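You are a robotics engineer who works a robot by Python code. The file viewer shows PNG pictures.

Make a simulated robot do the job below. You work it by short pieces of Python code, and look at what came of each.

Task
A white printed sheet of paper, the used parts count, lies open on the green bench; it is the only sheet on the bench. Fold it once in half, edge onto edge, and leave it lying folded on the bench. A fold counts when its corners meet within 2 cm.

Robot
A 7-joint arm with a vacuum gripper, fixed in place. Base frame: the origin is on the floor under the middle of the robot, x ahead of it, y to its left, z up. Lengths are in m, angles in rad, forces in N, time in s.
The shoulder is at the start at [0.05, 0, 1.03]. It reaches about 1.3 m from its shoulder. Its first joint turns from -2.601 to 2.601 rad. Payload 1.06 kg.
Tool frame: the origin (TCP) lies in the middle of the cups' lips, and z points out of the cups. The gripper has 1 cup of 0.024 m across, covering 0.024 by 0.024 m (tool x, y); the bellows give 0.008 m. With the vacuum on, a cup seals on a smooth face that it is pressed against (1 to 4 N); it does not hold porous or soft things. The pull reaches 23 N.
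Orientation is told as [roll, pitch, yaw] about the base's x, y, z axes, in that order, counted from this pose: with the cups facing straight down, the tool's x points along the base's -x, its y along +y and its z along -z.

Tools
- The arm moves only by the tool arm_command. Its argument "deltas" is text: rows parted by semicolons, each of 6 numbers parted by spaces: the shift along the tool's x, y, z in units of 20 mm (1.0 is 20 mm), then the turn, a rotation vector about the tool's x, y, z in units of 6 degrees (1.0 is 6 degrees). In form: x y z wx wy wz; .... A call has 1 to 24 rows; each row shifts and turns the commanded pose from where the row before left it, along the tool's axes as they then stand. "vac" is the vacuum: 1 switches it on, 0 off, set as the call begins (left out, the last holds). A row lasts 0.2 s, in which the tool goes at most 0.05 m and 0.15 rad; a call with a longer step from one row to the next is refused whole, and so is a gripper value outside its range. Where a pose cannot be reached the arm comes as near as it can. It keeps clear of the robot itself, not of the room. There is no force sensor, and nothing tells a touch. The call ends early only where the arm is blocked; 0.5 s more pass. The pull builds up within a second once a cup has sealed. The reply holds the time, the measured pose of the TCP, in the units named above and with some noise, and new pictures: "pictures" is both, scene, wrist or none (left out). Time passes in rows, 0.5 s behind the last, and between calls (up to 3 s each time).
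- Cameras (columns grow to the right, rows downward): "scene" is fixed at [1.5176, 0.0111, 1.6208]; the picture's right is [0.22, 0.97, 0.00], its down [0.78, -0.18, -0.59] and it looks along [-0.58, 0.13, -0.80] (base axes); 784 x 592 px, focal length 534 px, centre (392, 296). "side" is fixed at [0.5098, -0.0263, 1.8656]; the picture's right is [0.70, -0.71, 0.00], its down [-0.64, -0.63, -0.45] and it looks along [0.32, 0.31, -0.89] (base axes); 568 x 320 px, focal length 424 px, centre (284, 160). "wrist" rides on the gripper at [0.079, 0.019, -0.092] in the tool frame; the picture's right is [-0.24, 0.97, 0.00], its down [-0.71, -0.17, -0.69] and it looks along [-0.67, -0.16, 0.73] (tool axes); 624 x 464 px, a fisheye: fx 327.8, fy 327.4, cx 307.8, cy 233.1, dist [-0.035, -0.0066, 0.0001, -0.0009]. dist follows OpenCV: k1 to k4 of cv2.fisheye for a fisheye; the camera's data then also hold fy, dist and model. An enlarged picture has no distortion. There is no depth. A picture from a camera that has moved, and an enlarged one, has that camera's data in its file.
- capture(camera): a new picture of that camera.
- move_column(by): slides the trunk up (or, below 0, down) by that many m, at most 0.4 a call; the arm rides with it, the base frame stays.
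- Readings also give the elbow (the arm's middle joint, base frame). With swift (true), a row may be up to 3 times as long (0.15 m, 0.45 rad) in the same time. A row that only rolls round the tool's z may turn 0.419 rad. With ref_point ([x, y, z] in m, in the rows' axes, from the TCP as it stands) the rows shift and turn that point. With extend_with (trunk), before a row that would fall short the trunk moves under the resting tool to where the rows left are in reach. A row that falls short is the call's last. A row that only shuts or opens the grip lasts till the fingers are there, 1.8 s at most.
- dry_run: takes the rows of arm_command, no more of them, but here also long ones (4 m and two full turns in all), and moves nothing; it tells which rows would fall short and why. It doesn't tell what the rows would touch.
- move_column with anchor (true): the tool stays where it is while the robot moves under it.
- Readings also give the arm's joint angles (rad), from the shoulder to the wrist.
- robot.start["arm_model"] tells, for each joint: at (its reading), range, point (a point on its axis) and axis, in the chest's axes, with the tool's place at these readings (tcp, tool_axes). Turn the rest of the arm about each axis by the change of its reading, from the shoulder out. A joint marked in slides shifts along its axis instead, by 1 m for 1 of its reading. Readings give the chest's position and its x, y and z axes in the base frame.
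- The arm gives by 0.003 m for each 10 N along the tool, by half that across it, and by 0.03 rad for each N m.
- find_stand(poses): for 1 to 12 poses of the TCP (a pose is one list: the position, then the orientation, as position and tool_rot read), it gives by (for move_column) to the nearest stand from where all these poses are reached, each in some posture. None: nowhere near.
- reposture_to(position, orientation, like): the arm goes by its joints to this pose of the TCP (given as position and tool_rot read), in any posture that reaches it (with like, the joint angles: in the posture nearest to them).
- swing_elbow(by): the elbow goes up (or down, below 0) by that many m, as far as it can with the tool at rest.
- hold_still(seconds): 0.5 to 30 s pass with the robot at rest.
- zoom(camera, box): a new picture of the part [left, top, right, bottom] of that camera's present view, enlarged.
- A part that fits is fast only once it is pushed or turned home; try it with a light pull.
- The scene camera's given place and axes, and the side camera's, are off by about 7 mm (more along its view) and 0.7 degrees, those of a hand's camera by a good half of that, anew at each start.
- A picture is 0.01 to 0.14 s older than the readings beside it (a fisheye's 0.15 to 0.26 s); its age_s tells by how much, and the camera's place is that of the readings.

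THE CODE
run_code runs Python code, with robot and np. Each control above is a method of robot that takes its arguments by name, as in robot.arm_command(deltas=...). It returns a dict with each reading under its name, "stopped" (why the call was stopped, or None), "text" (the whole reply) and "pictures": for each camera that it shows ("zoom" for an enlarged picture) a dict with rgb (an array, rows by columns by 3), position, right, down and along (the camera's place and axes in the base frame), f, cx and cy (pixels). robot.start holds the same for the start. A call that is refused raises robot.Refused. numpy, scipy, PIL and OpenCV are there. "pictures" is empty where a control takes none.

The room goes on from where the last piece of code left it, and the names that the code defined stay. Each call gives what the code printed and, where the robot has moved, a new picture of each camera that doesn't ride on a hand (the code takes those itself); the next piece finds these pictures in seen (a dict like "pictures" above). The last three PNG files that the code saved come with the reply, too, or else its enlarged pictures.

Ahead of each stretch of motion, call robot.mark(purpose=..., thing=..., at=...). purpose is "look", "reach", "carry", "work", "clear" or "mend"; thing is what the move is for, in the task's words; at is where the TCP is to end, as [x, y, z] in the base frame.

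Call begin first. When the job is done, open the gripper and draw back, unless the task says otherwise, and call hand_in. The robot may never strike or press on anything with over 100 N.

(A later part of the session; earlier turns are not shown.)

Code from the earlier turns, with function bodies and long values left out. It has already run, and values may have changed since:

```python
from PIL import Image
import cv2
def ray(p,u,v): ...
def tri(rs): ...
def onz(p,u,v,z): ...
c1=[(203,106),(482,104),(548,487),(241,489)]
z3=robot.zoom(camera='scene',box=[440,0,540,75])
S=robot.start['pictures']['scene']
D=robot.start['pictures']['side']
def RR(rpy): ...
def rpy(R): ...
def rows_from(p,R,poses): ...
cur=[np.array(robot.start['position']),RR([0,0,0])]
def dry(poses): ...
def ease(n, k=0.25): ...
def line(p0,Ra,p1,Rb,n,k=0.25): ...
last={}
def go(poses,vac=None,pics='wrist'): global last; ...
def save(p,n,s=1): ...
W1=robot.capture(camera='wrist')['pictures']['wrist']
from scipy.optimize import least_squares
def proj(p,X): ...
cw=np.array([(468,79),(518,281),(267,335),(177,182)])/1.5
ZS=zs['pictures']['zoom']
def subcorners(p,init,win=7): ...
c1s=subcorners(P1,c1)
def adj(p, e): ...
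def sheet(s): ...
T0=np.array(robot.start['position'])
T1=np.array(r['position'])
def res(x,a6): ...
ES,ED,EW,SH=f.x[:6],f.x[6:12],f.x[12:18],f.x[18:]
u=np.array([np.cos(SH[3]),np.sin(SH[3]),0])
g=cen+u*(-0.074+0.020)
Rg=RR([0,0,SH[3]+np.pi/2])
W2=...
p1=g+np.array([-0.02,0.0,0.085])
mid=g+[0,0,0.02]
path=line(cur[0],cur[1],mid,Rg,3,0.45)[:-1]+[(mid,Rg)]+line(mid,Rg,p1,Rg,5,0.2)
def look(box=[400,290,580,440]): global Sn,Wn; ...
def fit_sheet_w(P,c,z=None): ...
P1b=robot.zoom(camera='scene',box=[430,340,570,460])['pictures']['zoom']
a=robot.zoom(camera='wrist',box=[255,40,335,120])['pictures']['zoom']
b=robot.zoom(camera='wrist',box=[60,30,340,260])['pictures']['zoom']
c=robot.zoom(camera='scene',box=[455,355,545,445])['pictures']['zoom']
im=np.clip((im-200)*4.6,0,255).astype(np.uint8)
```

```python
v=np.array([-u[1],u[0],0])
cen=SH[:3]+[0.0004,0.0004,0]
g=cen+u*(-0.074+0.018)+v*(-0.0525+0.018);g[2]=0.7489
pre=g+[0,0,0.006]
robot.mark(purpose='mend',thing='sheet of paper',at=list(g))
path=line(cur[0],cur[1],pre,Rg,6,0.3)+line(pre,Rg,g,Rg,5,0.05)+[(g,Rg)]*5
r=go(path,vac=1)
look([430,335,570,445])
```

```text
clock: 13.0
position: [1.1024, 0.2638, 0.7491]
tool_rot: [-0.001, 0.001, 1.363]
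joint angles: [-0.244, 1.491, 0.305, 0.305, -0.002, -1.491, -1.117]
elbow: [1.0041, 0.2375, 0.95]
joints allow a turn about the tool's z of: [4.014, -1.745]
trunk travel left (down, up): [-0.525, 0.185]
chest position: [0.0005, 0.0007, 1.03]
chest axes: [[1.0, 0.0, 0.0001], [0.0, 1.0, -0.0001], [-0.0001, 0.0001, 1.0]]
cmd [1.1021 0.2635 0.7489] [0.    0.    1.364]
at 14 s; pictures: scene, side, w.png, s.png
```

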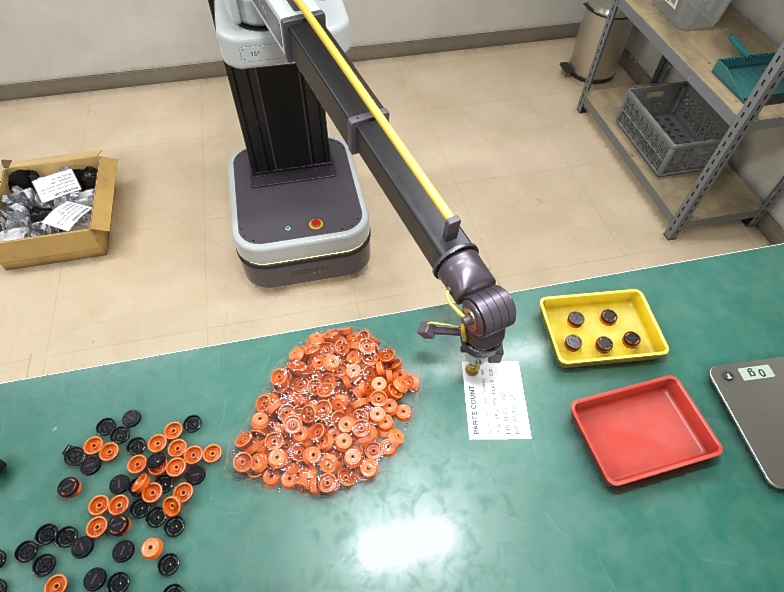

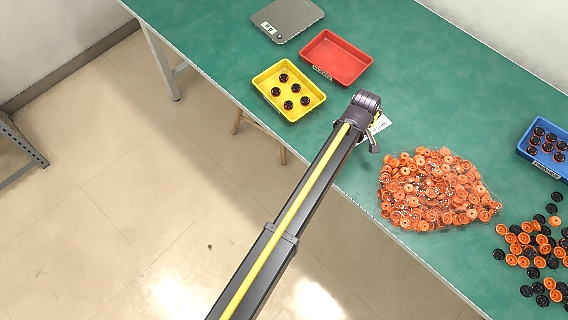

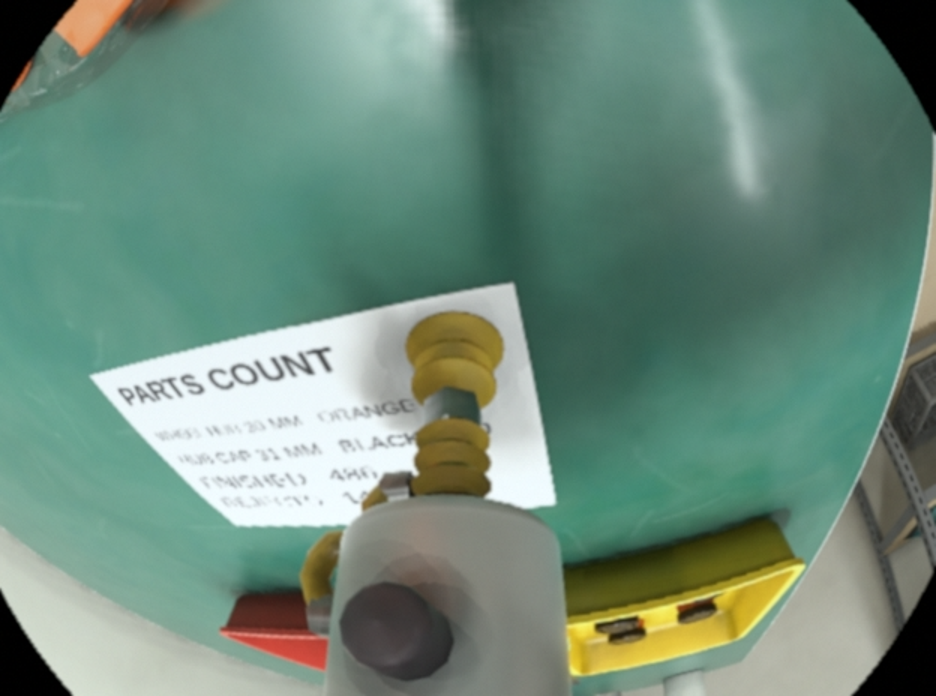

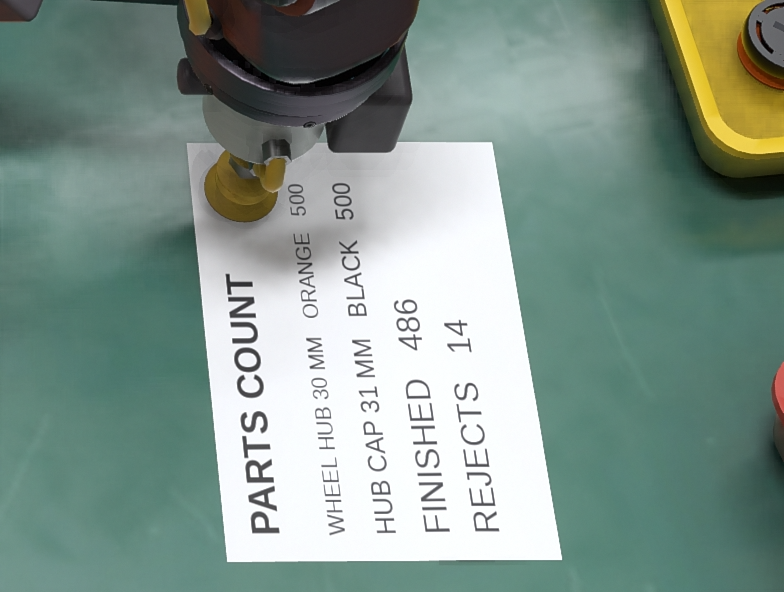

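```python
W3=Wn
g2=g.copy();g2[2]=0.7464
r=go(line(cur[0],cur[1],g2,Rg,4,0.05)+[(g2,Rg)]*3)
look([430,335,570,445]);W4=Wn
a=np.hstack([W['rgb'][180:320,260:350] for W in (W1,W2,W3,W4)])
Image.fromarray(a).resize((360*4,140*4),Image.BICUBIC).save('cmp.png')
```

```text
clock: 18.5
position: [1.1023, 0.2625, 0.7489]
tool_rot: [-0.001, 0.001, 1.363]
joint angles: [-0.244, 1.489, 0.304, 0.304, -0.002, -1.489, -1.117]
elbow: [1.0059, 0.2371, 0.9484]
joints allow a turn about the tool's z of: [4.014, -1.745]
trunk travel left (down, up): [-0.525, 0.185]
chest position: [0.0005, 0.0006, 1.03]
chest axes: [[1.0, 0.0, 0.0001], [0.0, 1.0, 0.0], [-0.0001, 0.0, 1.0]]
cmd [1.1021 0.2635 0.7464] [0.    0.    1.364]
at 19 s; pictures: scene, side, w.png, s.png, cmp.png
```

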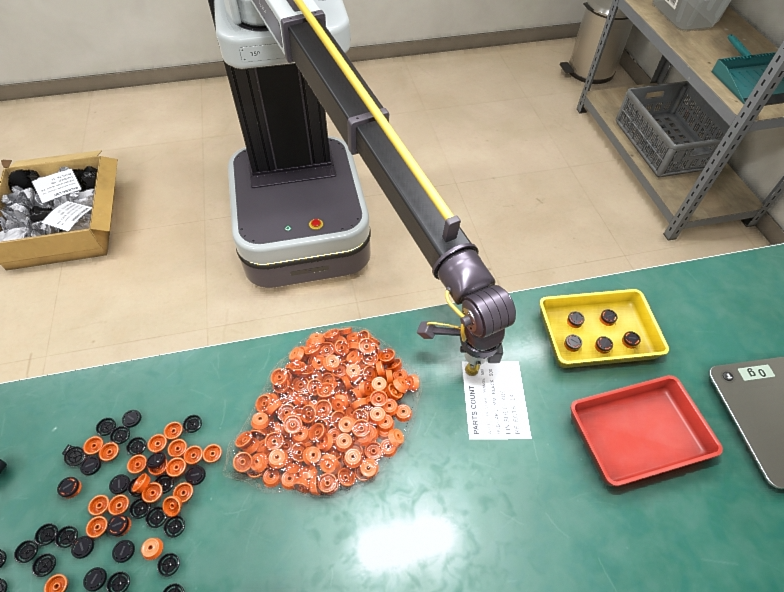

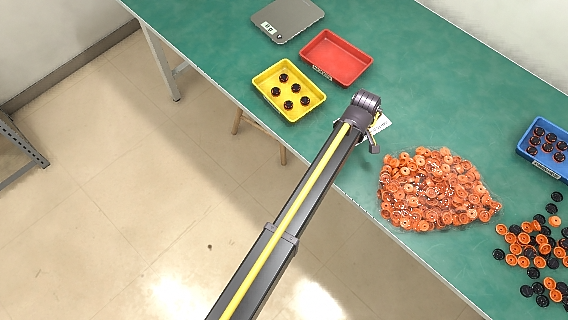

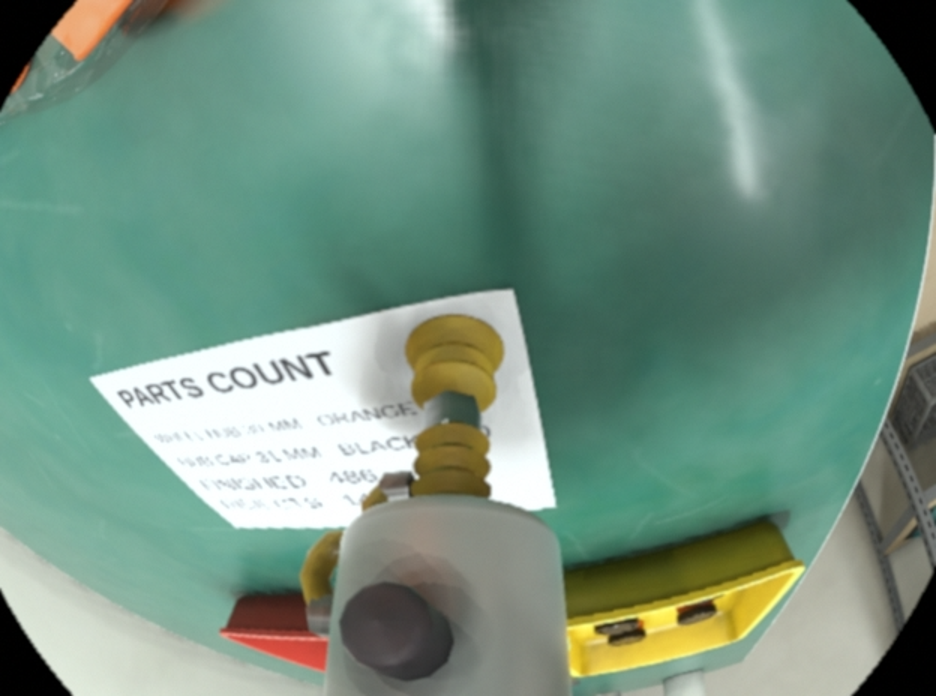

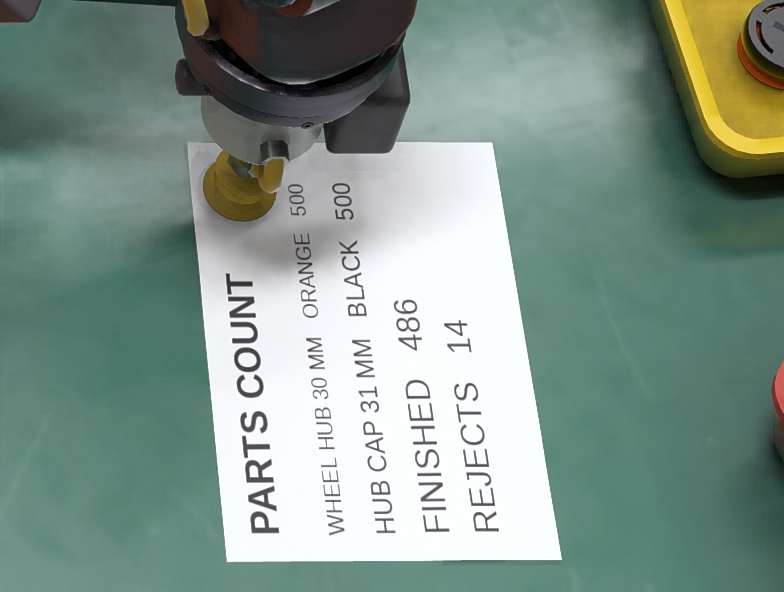

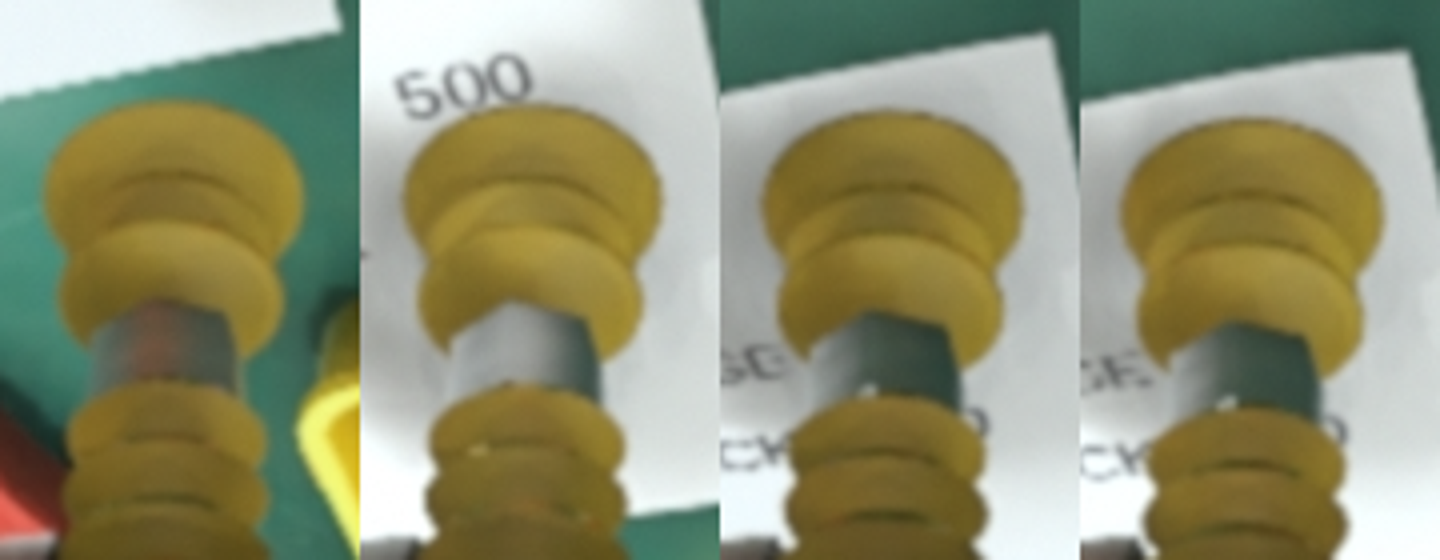

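```python
p1=g.copy();p1[2]=0.78
robot.mark(purpose='carry',thing='sheet of paper',at=list(p1))
r=go(line(cur[0],cur[1],p1,Rg,6,0.4))
look([420,320,580,450])
```

```text
clock: 20.8
position: [1.1016, 0.2626, 0.7803]
tool_rot: [-0.001, 0.001, 1.363]
joint angles: [-0.244, 1.518, 0.304, 0.304, -0.002, -1.518, -1.117]
elbow: [1.0056, 0.2415, 0.9783]
joints allow a turn about the tool's z of: [4.014, -1.745]
trunk travel left (down, up): [-0.525, 0.185]
chest position: [0.0008, 0.0007, 1.0301]
chest axes: [[1.0, 0.0, -0.0002], [0.0, 1.0, -0.0001], [0.0002, 0.0001, 1.0]]
cmd [1.1021 0.2635 0.78  ] [0.    0.    1.364]
at 21 s; pictures: scene, side, w.png, s.png
```

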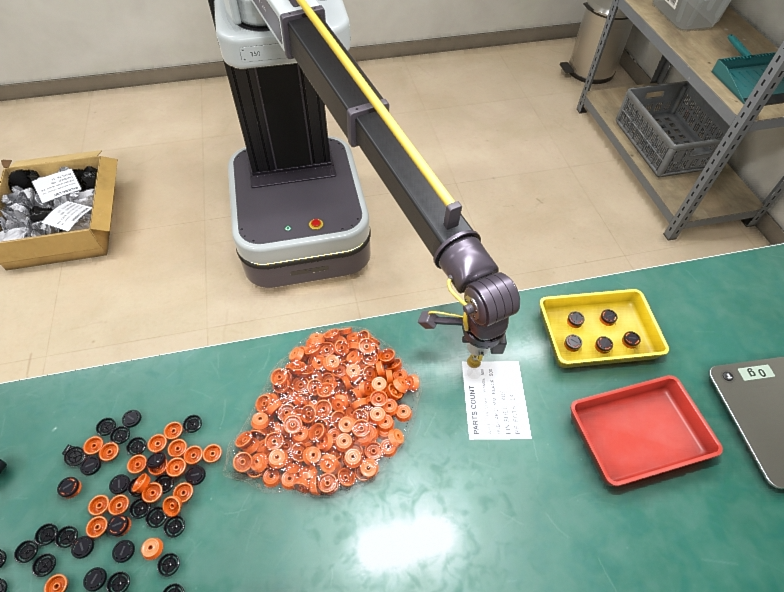

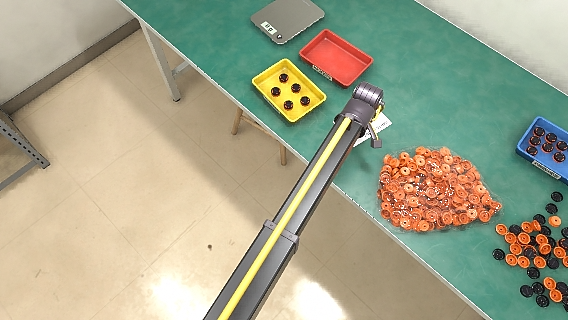

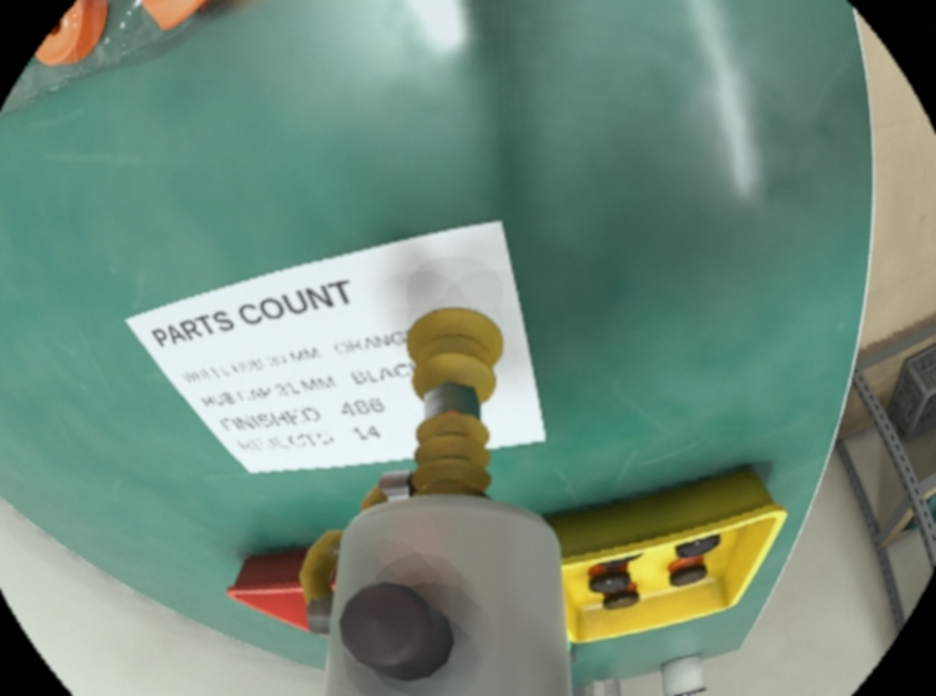

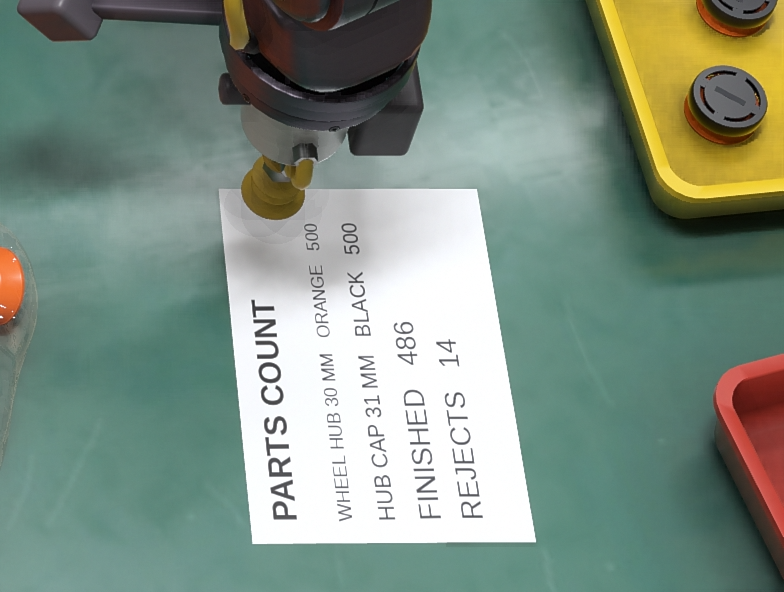

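```python
W5=Wn
dat={'W1':(W1,[(468,79),(518,281),(267,335),(177,182)]),
'W2':(W2,[(488,142),(553,454),(199,487),(42,303)]),
'W3':(W3,[(514,282),(557,505),(235,525),(90,375)]),
'W4':(W4,[(513,289),(556,507),(235,527),(90,378)]),
'W5':(W5,[(501,221),(545,441),(248,472),(125,319)])}
ref=cv2.cvtColor(W1['rgb'],cv2.COLOR_RGB2GRAY).astype(np.float32)
for k,(P,c) in dat.items():
    cc=subcorners(P,np.array(c)/1.5,4)
    yel=lambda im:(im[...,0].astype(float)-im[...,2])/(im.astype(float).sum(-1)+1)
    prof=yel(P['rgb'])[198:218,298:308].mean(1)
    t=(prof[:3].mean()+prof[-3:].mean())/2;i=np.argmax(prof>t);e=198+i-1+(t-prof[i-1])/(prof[i]-prof[i-1])
    print(k,P['position'],P['age_s'],fit_sheet_w(P,cc),'lip edge',round(e,2))
P=adj(W1,EW);print(proj(P,[T1,T1+[0,0,0.001]]))
print(last['stopped'])
```

```text
W1 [1.0696 0.2161 0.9516] 0.173 (array([ 1.1635,  0.2856,  0.7489, -0.2062]), np.float64(0.57)) lip edge 204.58
W2 [1.0763 0.222  0.8406] 0.18 (array([ 1.164 ,  0.285 ,  0.7482, -0.2064]), np.float64(0.61)) lip edge 206.22
W3 [1.0683 0.1902 0.841 ] 0.192 (array([ 1.1639,  0.2856,  0.7493, -0.2118]), np.float64(0.65)) lip edge 207.86
W4 [1.067  0.1892 0.8396] 0.19 (array([ 1.1634,  0.2853,  0.7488, -0.2137]), np.float64(1.04)) lip edge 209.57
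W5 [1.0665 0.1899 0.872 ] 0.196 (array([ 1.1634,  0.2858,  0.7485, -0.2148]), np.float64(0.66)) lip edge 205.25
[[303.63663698 230.9278358 ]
 [303.60305444 232.70881746]]
None
at 21 s; pictures: none, as the robot has not moved
```

```python
Sa=adj(S,ES);Da=adj(D,ED)
print('edge scene',[onz(Sa,a,b,0.75).round(3) for a,b in ((0,383),(230,342),(420,310),(540,289),(783,244))])
print('edge side',[onz(Da,a,b,0.75).round(3) for a,b in ((120,2),(285,146),(375,224),(485,319))])
print('edge wrist',[onz(adj(W1,EW),a/1.5,b/1.5,0.75).round(3) for a,b in ((748,2),(778,130),(790,290),(775,480))])
Y1=robot.zoom(camera='scene',box=[525,270,685,390])['pictures']['zoom'];save(Y1,'a.png')
Y2=robot.zoom(camera='side',box=[235,45,345,135])['pictures']['zoom'];save(Y2,'b.png',1.5)
Y3=robot.zoom(camera='wrist',box=[340,270,580,460])['pictures']['zoom'];save(Y3,'c.png')
```

```text
edge scene [array([ 0.947, -0.567,  0.75 ]), array([ 0.948, -0.164,  0.75 ]), array([0.953, 0.203, 0.75 ]), array([0.955, 0.453, 0.75 ]), array([0.953, 1.016, 0.75 ])]
edge side [array([0.945, 1.243, 0.75 ]), array([0.939, 0.399, 0.75 ]), array([0.938, 0.053, 0.75 ]), array([ 0.937, -0.296,  0.75 ])]
edge wrist [array([0.949, 0.252, 0.75 ]), array([0.949, 0.318, 0.75 ]), array([0.95 , 0.423, 0.75 ]), array([0.947, 0.674, 0.75 ])]
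at 21 s; pictures: a.png, b.png, c.png
```

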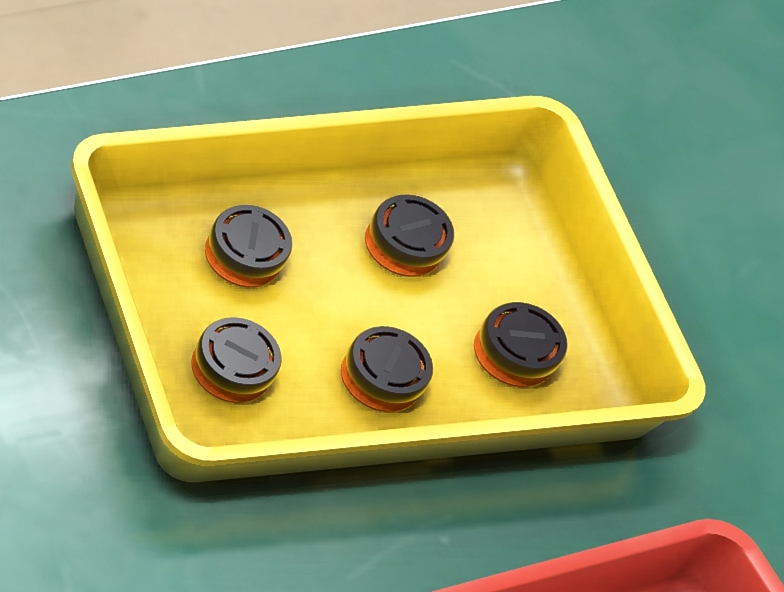

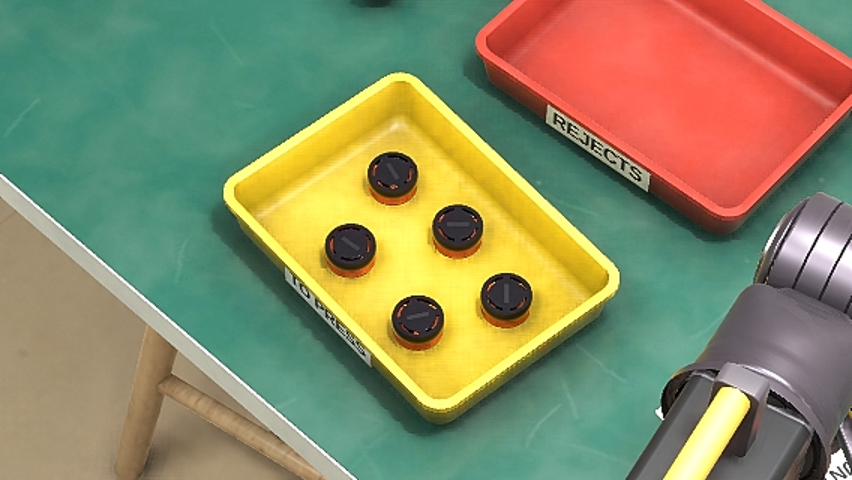

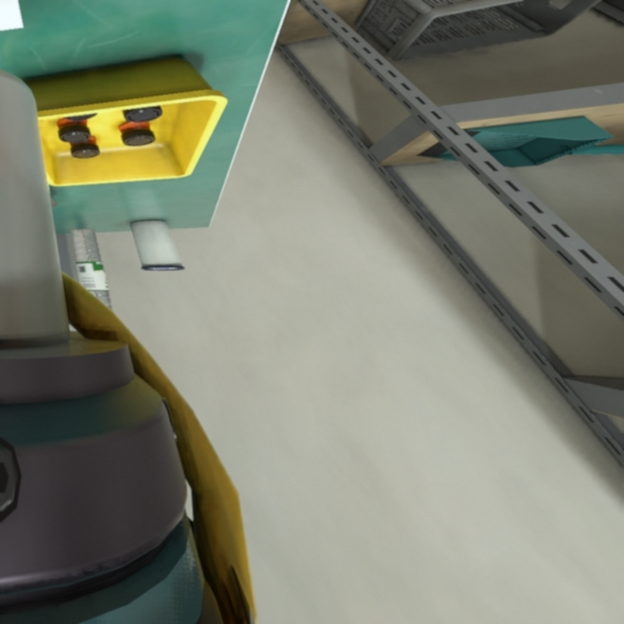

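```python
SH2=np.array([1.1636,0.2857,0.75,-0.2135,0.148,0.105])
u=np.array([np.cos(SH2[3]),np.sin(SH2[3]),0]);v=np.array([-u[1],u[0],0])
g=SH2[:3]+u*(-0.074+0.016);g[2]=0.744
pre=g.copy();pre[2]=0.756
a0=cur[0].copy()
path=[]
for s in ease(5,0.3):
    p=a0+(pre-a0)*np.array([np.sin(s*np.pi/2),np.sin(s*np.pi/2),1-np.cos(s*np.pi/2)])
    path.append((p,Rg))
path+=line(pre,Rg,g,Rg,6,0.05)+[(g,Rg)]*4
robot.mark(purpose='reach',thing='sheet of paper',at=list(g))
r=go(path,vac=1);print(r['stopped'])
look([430,335,570,445]);W6=Wn
def lip(P):
    im=P['rgb'];y=(im[...,0].astype(float)-im[...,2])/(im.astype(float).sum(-1)+1)
    prof=y[198:226,298:308].mean(1)
    t=(prof[:3].mean()+prof[-3:].mean())/2;i=np.argmax(prof>t);return (198+i-1+(t-prof[i-1])/(prof[i]-prof[i-1])-204.9)/1.78
print(lip(W6),W6['position'])
```

```text
clock: 23.9
position: [1.1088, 0.2978, 0.745]
tool_rot: [-0.001, 0.001, 1.363]
joint angles: [-0.274, 1.489, 0.311, 0.311, 0.0, -1.489, -1.086]
elbow: [1.0114, 0.2709, 0.9476]
joints allow a turn about the tool's z of: [4.014, -1.92]
trunk travel left (down, up): [-0.525, 0.185]
chest position: [0.0003, 0.0006, 1.03]
chest axes: [[1.0, 0.0, 0.0003], [0.0, 1.0, 0.0], [-0.0003, 0.0, 1.0]]
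cmd [1.1069 0.298  0.744 ] [0.    0.    1.364]
None
4.974663279230768 [1.0723 0.2248 0.8382]
at 25 s; pictures: scene, side, w.png, s.png
```

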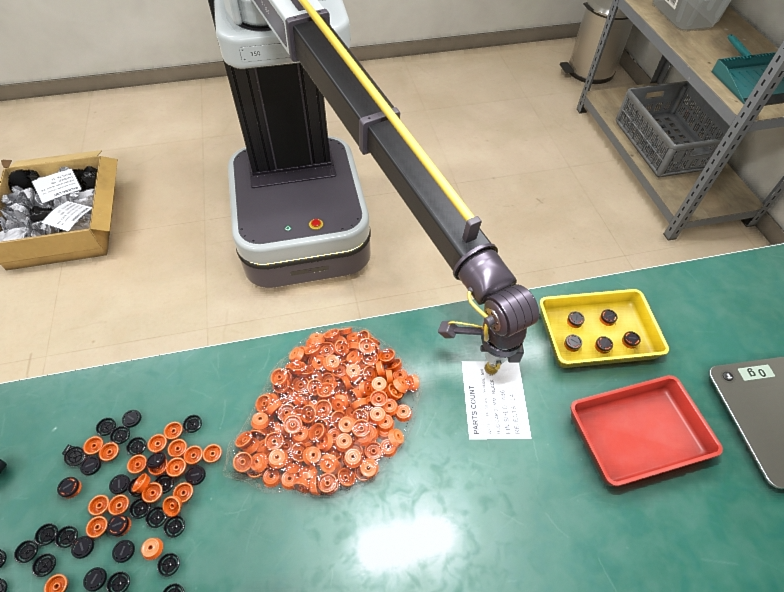

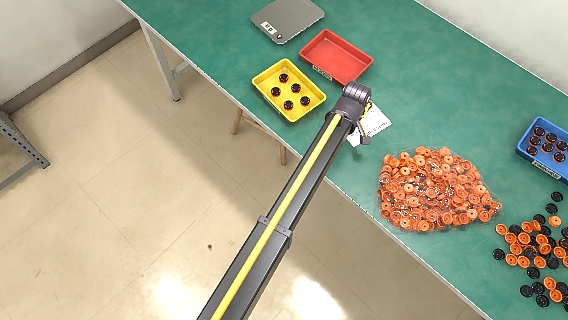

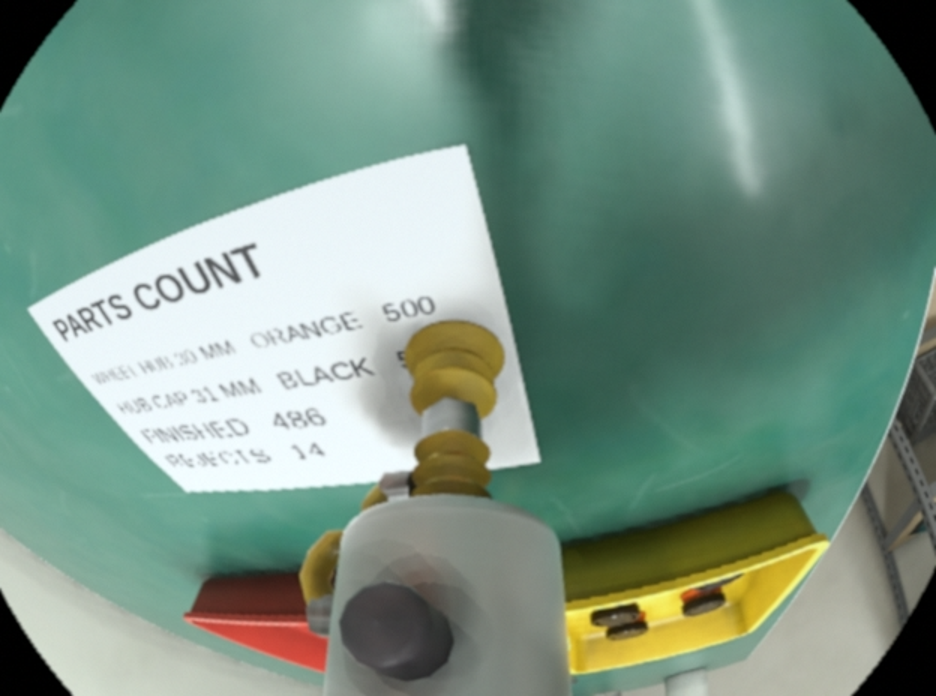

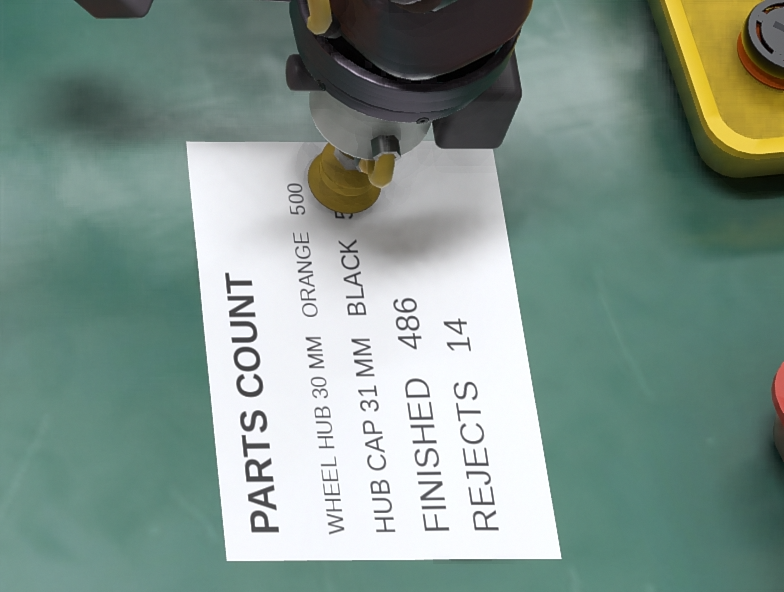

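```python
Rq=RR([0,0,rpy(Rg)[2]+0.2135])
e=np.array([0.99,0.29,0.7465])
robot.mark(purpose='carry',thing='sheet of paper',at=list(e))
r=go(line(cur[0],cur[1],e,Rq,12,0.3));print(r['stopped'])
look([400,290,580,450]);print(lip(Wn))
```

```text
clock: 27.5
position: [0.9905, 0.29, 0.748]
tool_rot: [0.0, 0.004, 1.576]
joint angles: [-0.298, 1.48, 0.255, 0.255, -0.003, -1.482, -1.278]
elbow: [0.8954, 0.2639, 0.9505]
joints allow a turn about the tool's z of: [4.189, -1.571]
trunk travel left (down, up): [-0.525, 0.185]
chest position: [0.0006, 0.0006, 1.03]
chest axes: [[1.0, 0.0, 0.0], [0.0, 1.0, 0.0], [0.0, 0.0, 1.0]]
cmd [0.99   0.29   0.7465] [0.    0.    1.578]
None
3.286470621753619
at 28 s; pictures: scene, side, w.png, s.png
```

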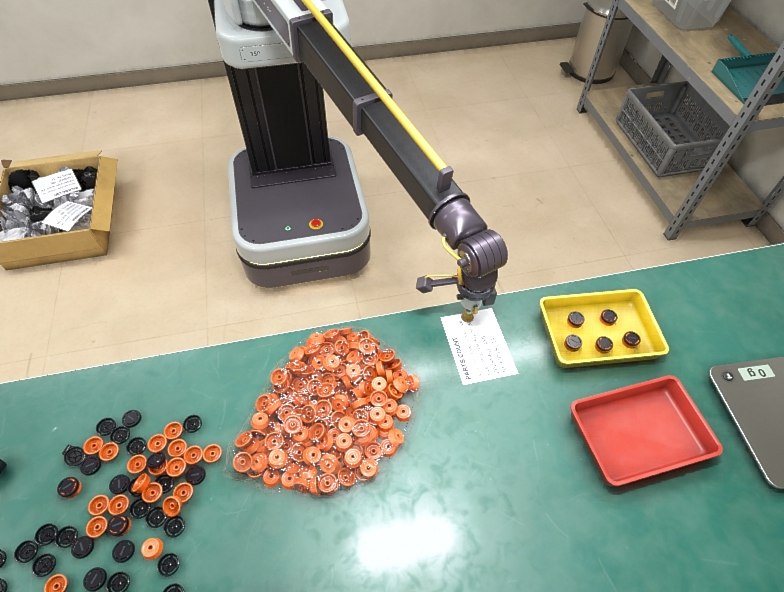

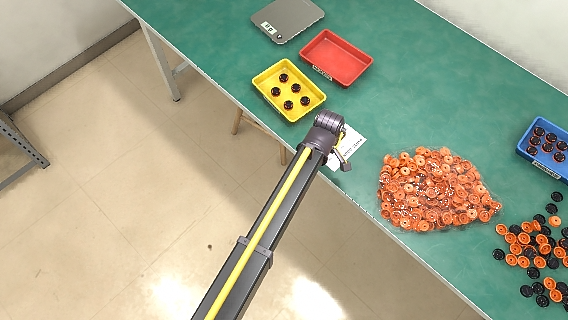

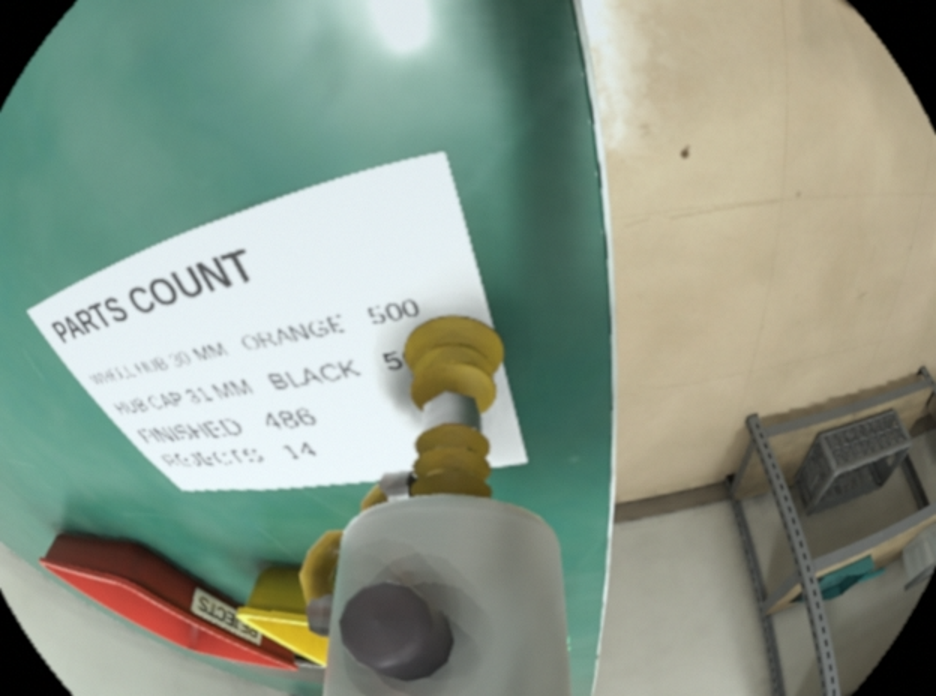

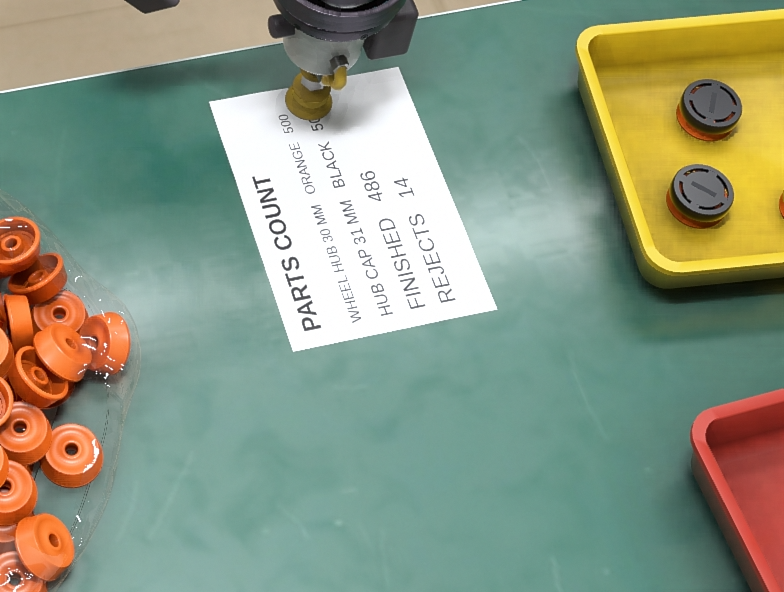

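```python
cc=subcorners(Wn,np.array([(445,152),(527,462),(181,490),(27,311)])/1.5,4)
SH[:4]=[1.05,0.29,0.75,0]
print(fit_sheet_w(Wn,cc))
a0=cur[0].copy();b0=np.array([1.085,0.29,0.775])
path=[(a0+[0,0,0.005],Rq),(a0+[0.002,0,0.016],Rq),(a0+[0.012,0,0.028],Rq),(a0+[0.035,0,0.035],Rq),(a0+[0.062,0,0.036],Rq),(a0+[0.084,0,0.033],Rq),(b0,Rq)]
robot.mark(purpose='reach',thing='sheet of paper',at=[1.085,0.29,0.747])
r=go(path)
look([400,290,580,450])
```

```text
(array([1.0525, 0.2893, 0.7486, 0.0052]), np.float64(0.76))
clock: 29.9
position: [1.0875, 0.2916, 0.7743]
tool_rot: [0.0, 0.004, 1.576]
joint angles: [-0.276, 1.513, 0.3, 0.3, -0.003, -1.513, -1.302]
elbow: [0.99, 0.2654, 0.9733]
joints allow a turn about the tool's z of: [4.189, -1.571]
trunk travel left (down, up): [-0.525, 0.185]
chest position: [0.0007, 0.0007, 1.03]
chest axes: [[1.0, 0.0, -0.0001], [0.0, 1.0, -0.0001], [0.0001, 0.0001, 1.0]]
cmd [1.085 0.29  0.775] [0.    0.    1.578]
at 30 s; pictures: scene, side, w.png, s.png
```

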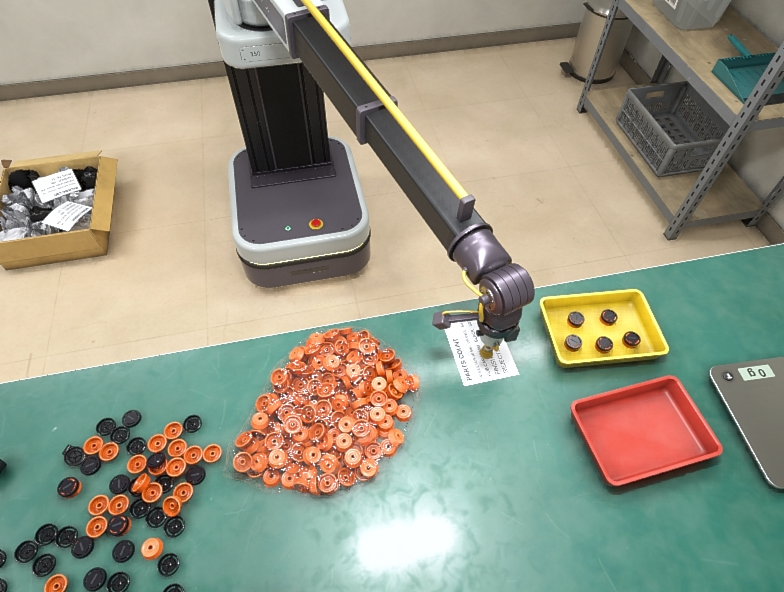

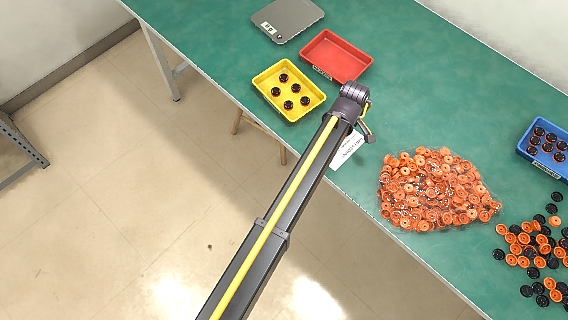

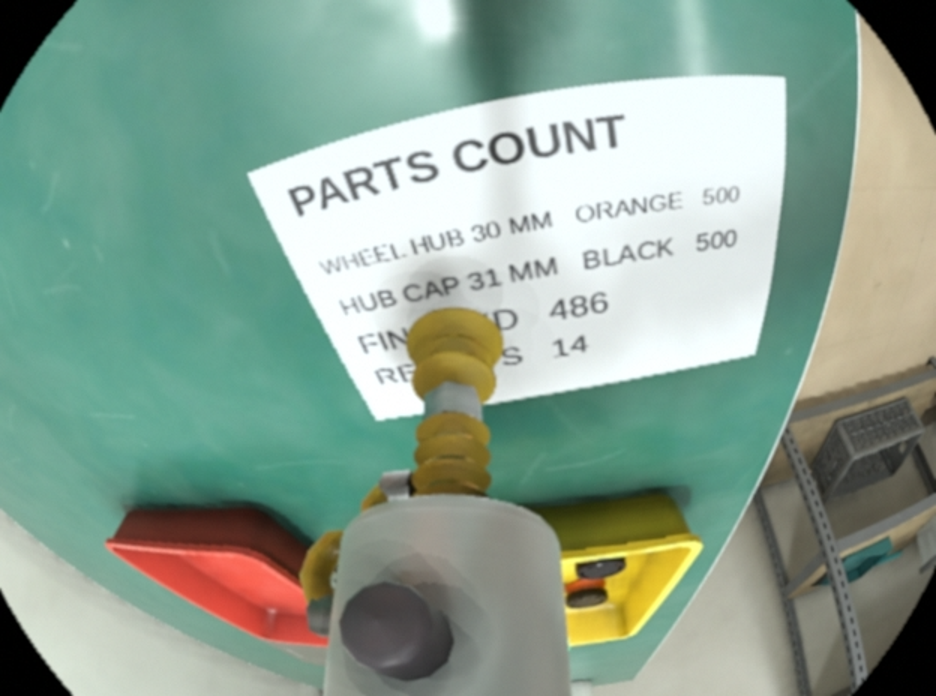

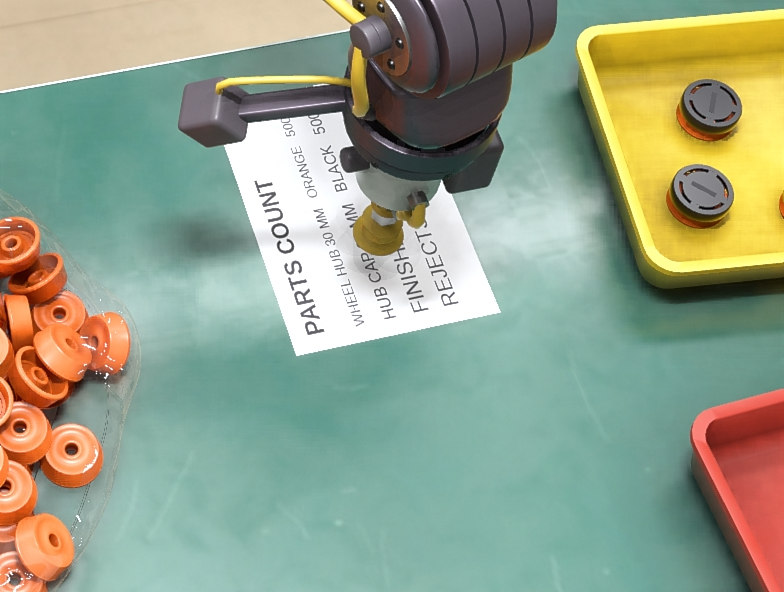

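```python
g=np.array([1.085,0.29,0.746])
r=go(line(cur[0],cur[1],g,Rq,5,0.4),vac=0,pics='none')
e=np.array([0.988,0.29,0.746])
robot.mark(purpose='carry',thing='sheet of paper',at=list(e))
r=go(line(cur[0],cur[1],e,Rq,12,0.3),vac=1);print(r['stopped'])
look([400,250,560,390]);print(lip(Wn))
Zd=robot.zoom(camera='side',box=[280,120,380,200])['pictures']['zoom'];save(Zd,'d.png',1.5)
```

```text
clock: 31.2
position: [1.0859, 0.2907, 0.7467]
tool_rot: [0.0, 0.004, 1.576]
joint angles: [-0.274, 1.487, 0.3, 0.3, -0.003, -1.489, -1.302]
elbow: [0.9922, 0.2629, 0.9481]
joints allow a turn about the tool's z of: [4.189, -1.571]
trunk travel left (down, up): [-0.525, 0.185]
chest position: [0.0004, 0.0006, 1.0301]
chest axes: [[1.0, 0.0, 0.0002], [0.0, 1.0, 0.0], [-0.0002, 0.0, 1.0]]
cmd [1.085 0.29  0.746] [0.    0.    1.578]
clock: 34.0
position: [0.9899, 0.2902, 0.7474]
tool_rot: [0.002, 0.004, 1.576]
joint angles: [-0.3, 1.48, 0.253, 0.253, -0.003, -1.482, -1.276]
elbow: [0.8954, 0.2595, 0.9489]
joints allow a turn about the tool's z of: [4.189, -1.745]
trunk travel left (down, up): [-0.525, 0.185]
chest position: [0.0005, 0.0005, 1.03]
chest axes: [[1.0, 0.0, 0.0], [0.0, 1.0, 0.0001], [0.0, -0.0001, 1.0]]
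cmd [0.988 0.29  0.746] [0.    0.    1.578]
None
3.6529698777488018
at 35 s; pictures: scene, side, w.png, s.png, d.png
```

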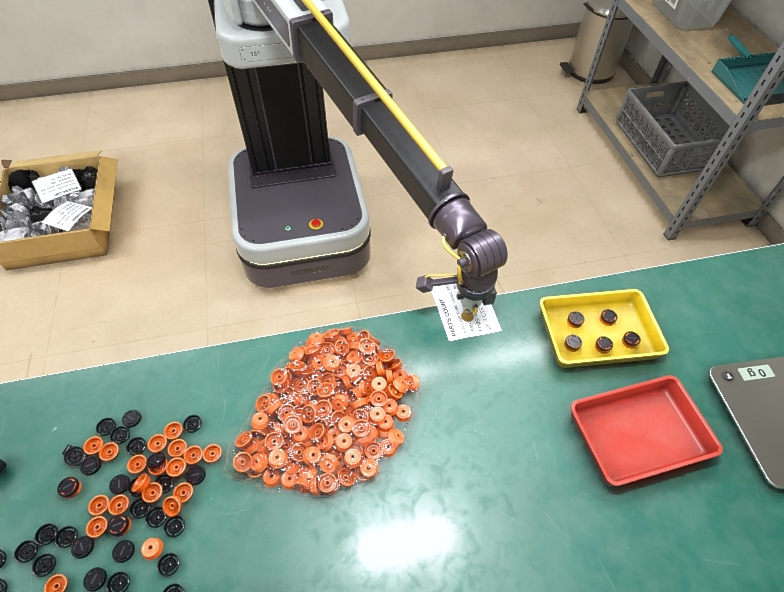

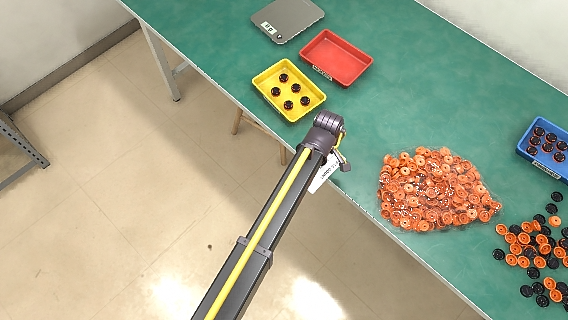

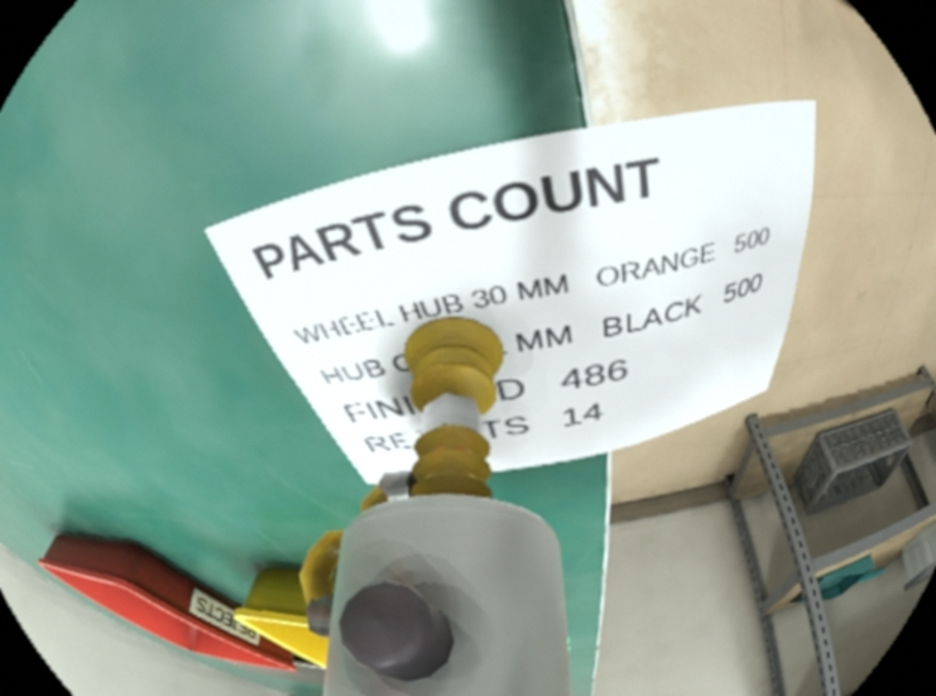

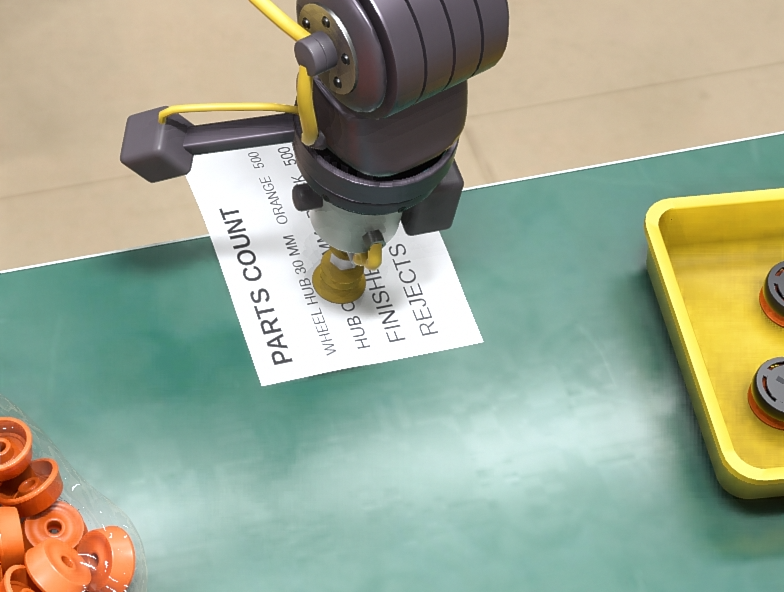

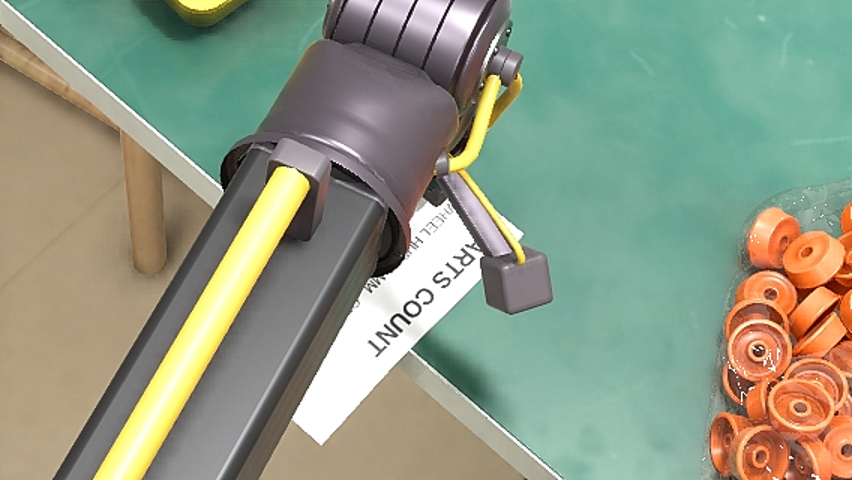

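```python
Wa=adj(Wn,EW);Sa_=adj(Sn,ES);Za=adj(Zd,ED)
cc=subcorners(Wn,np.array([(816,100),(768,390),(205,230)])/1.5,4);print(cc*1.5)
def ony(p,a,b,y):
    o,d=ray(p,a,b);return o+d*(y-o[1])/d[1]
Dc=onz(Wa,*cc[2],0.7495);print('D',Dc,onz(Sa_,262,386,0.7495),'C',onz(Sa_,483,342,0.7495))
print('A',tri([ray(Wa,*cc[0]),ray(Za,322/1.5,445/1.5)]),ony(Wa,*cc[0],Dc[1]))
print('B',ony(Wa,*cc[1],Dc[1]+0.105))
# profile of both long edges
im=Wn['rgb'].astype(float);wh=(im.min(-1)>205)
for col in range(150,545,25):
    rr=np.where(wh[40:200,col])[0]
    if len(rr): 
        print(col,(ony(Wa,col,rr[0]+40-0.5,Dc[1])).round(4))
for a,b in ((500,473),(550,464),(607,452),(650,438),(700,420),(740,402),(768,390)):
    print(ony(Wa,a/1.5,b/1.5,Dc[1]+0.105).round(4))
save(robot.zoom(camera='wrist',box=[300,40,580,320])['pictures']['zoom'],'a.png')
```

```text
[[815.63837 100.52162]
 [767.2926  389.91858]
 [204.37506 229.64548]]
D [1.033535   0.23779462 0.7495    ] [1.03405101 0.23899208 0.7495    ] C [1.03310981 0.34344599 0.7495    ]
A (array([0.88637414, 0.23671972, 0.73972012]), [np.float64(0.00039868516886546547), np.float64(0.00039868516886542573)]) [0.88245776 0.23779462 0.73476   ]
B [0.88421474 0.34279462 0.73762414]
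150 [1.0275 0.2378 0.7491]
175 [1.0176 0.2378 0.7481]
200 [1.0081 0.2378 0.7483]
225 [0.9995 0.2378 0.748 ]
250 [0.9913 0.2378 0.748 ]
275 [0.9835 0.2378 0.7483]
300 [0.9759 0.2378 0.7482]
325 [0.9686 0.2378 0.7484]
350 [0.9612 0.2378 0.748 ]
375 [0.9538 0.2378 0.7481]
400 [0.9269 0.2378 0.6746]
425 [0.9373 0.2378 0.7445]
450 [0.9284 0.2378 0.7436]
475 [0.9179 0.2378 0.7409]
500 [0.9061 0.2378 0.7381]
525 [0.8926 0.2378 0.7352]
[0.9855 0.3428 0.751 ]
[0.9688 0.3428 0.7503]
[0.9495 0.3428 0.7494]
[0.9341 0.3428 0.7471]
[0.9147 0.3428 0.744 ]
[0.8972 0.3428 0.7401]
[0.8839 0.3428 0.7377]
at 38 s; pictures: a.png
```

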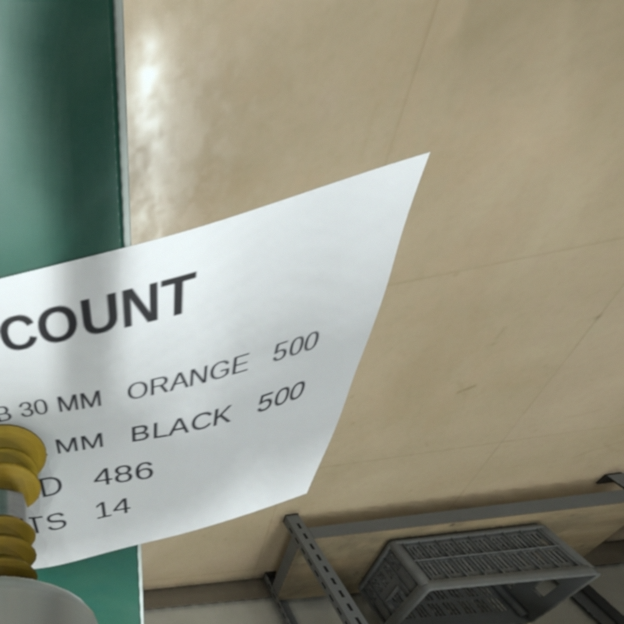

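```python
import shutil,os,importlib.util
print([shutil.which(c) for c in ('gcc','cc','clang','g++')],importlib.util.find_spec('numba'),importlib.util.find_spec('matplotlib'),os.cpu_count())
def circ(c,R,rad,n=60):
    t=np.linspace(0,2*np.pi,n);return c+rad*(np.outer(np.cos(t),R[:,0])+np.outer(np.sin(t),R[:,1]))
def overlay(P,curves,name,s=1.5):
    im=cv2.resize(P['rgb'],None,fx=s,fy=s,interpolation=cv2.INTER_CUBIC).copy()
    for X,col in curves:
        q=(proj(P,X)*s*16).astype(np.int32);cv2.polylines(im,[q],False,col,1,cv2.LINE_AA,4)
    Image.fromarray(im).save(name)
def boxc(T,R,x0,x1,y0,y1,z0,z1):
    out=[]
    for z in (z0,z1): out.append(T+np.array([[x0,y0,z],[x1,y0,z],[x1,y1,z],[x0,y1,z],[x0,y0,z]])@R.T)
    return out
def toolc(T,R):
    cs=[(circ(T-R[:,2]*d,R,r_),(255,0,0)) for d,r_ in ((0,.012),(.05,.02),(.10,.037))]
    cs+=[(b,(0,255,255)) for b in boxc(T,R,-.05,-.02,-.0165,.0165,-.055,-.10)]
    return cs
overlay(adj(z3['pictures']['zoom'],ES),toolc(T0,RR([0,0,0])),'a.png')
overlay(adj(ZS,ES),toolc(T1,RR([0,0,1.353])),'b.png')
overlay(adj(W1,EW),toolc(T1,RR([0,0,1.353])),'c.png',2)
```

```text
[None, None, None, None] None None 2
at 38 s; pictures: a.png, b.png, c.png
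```

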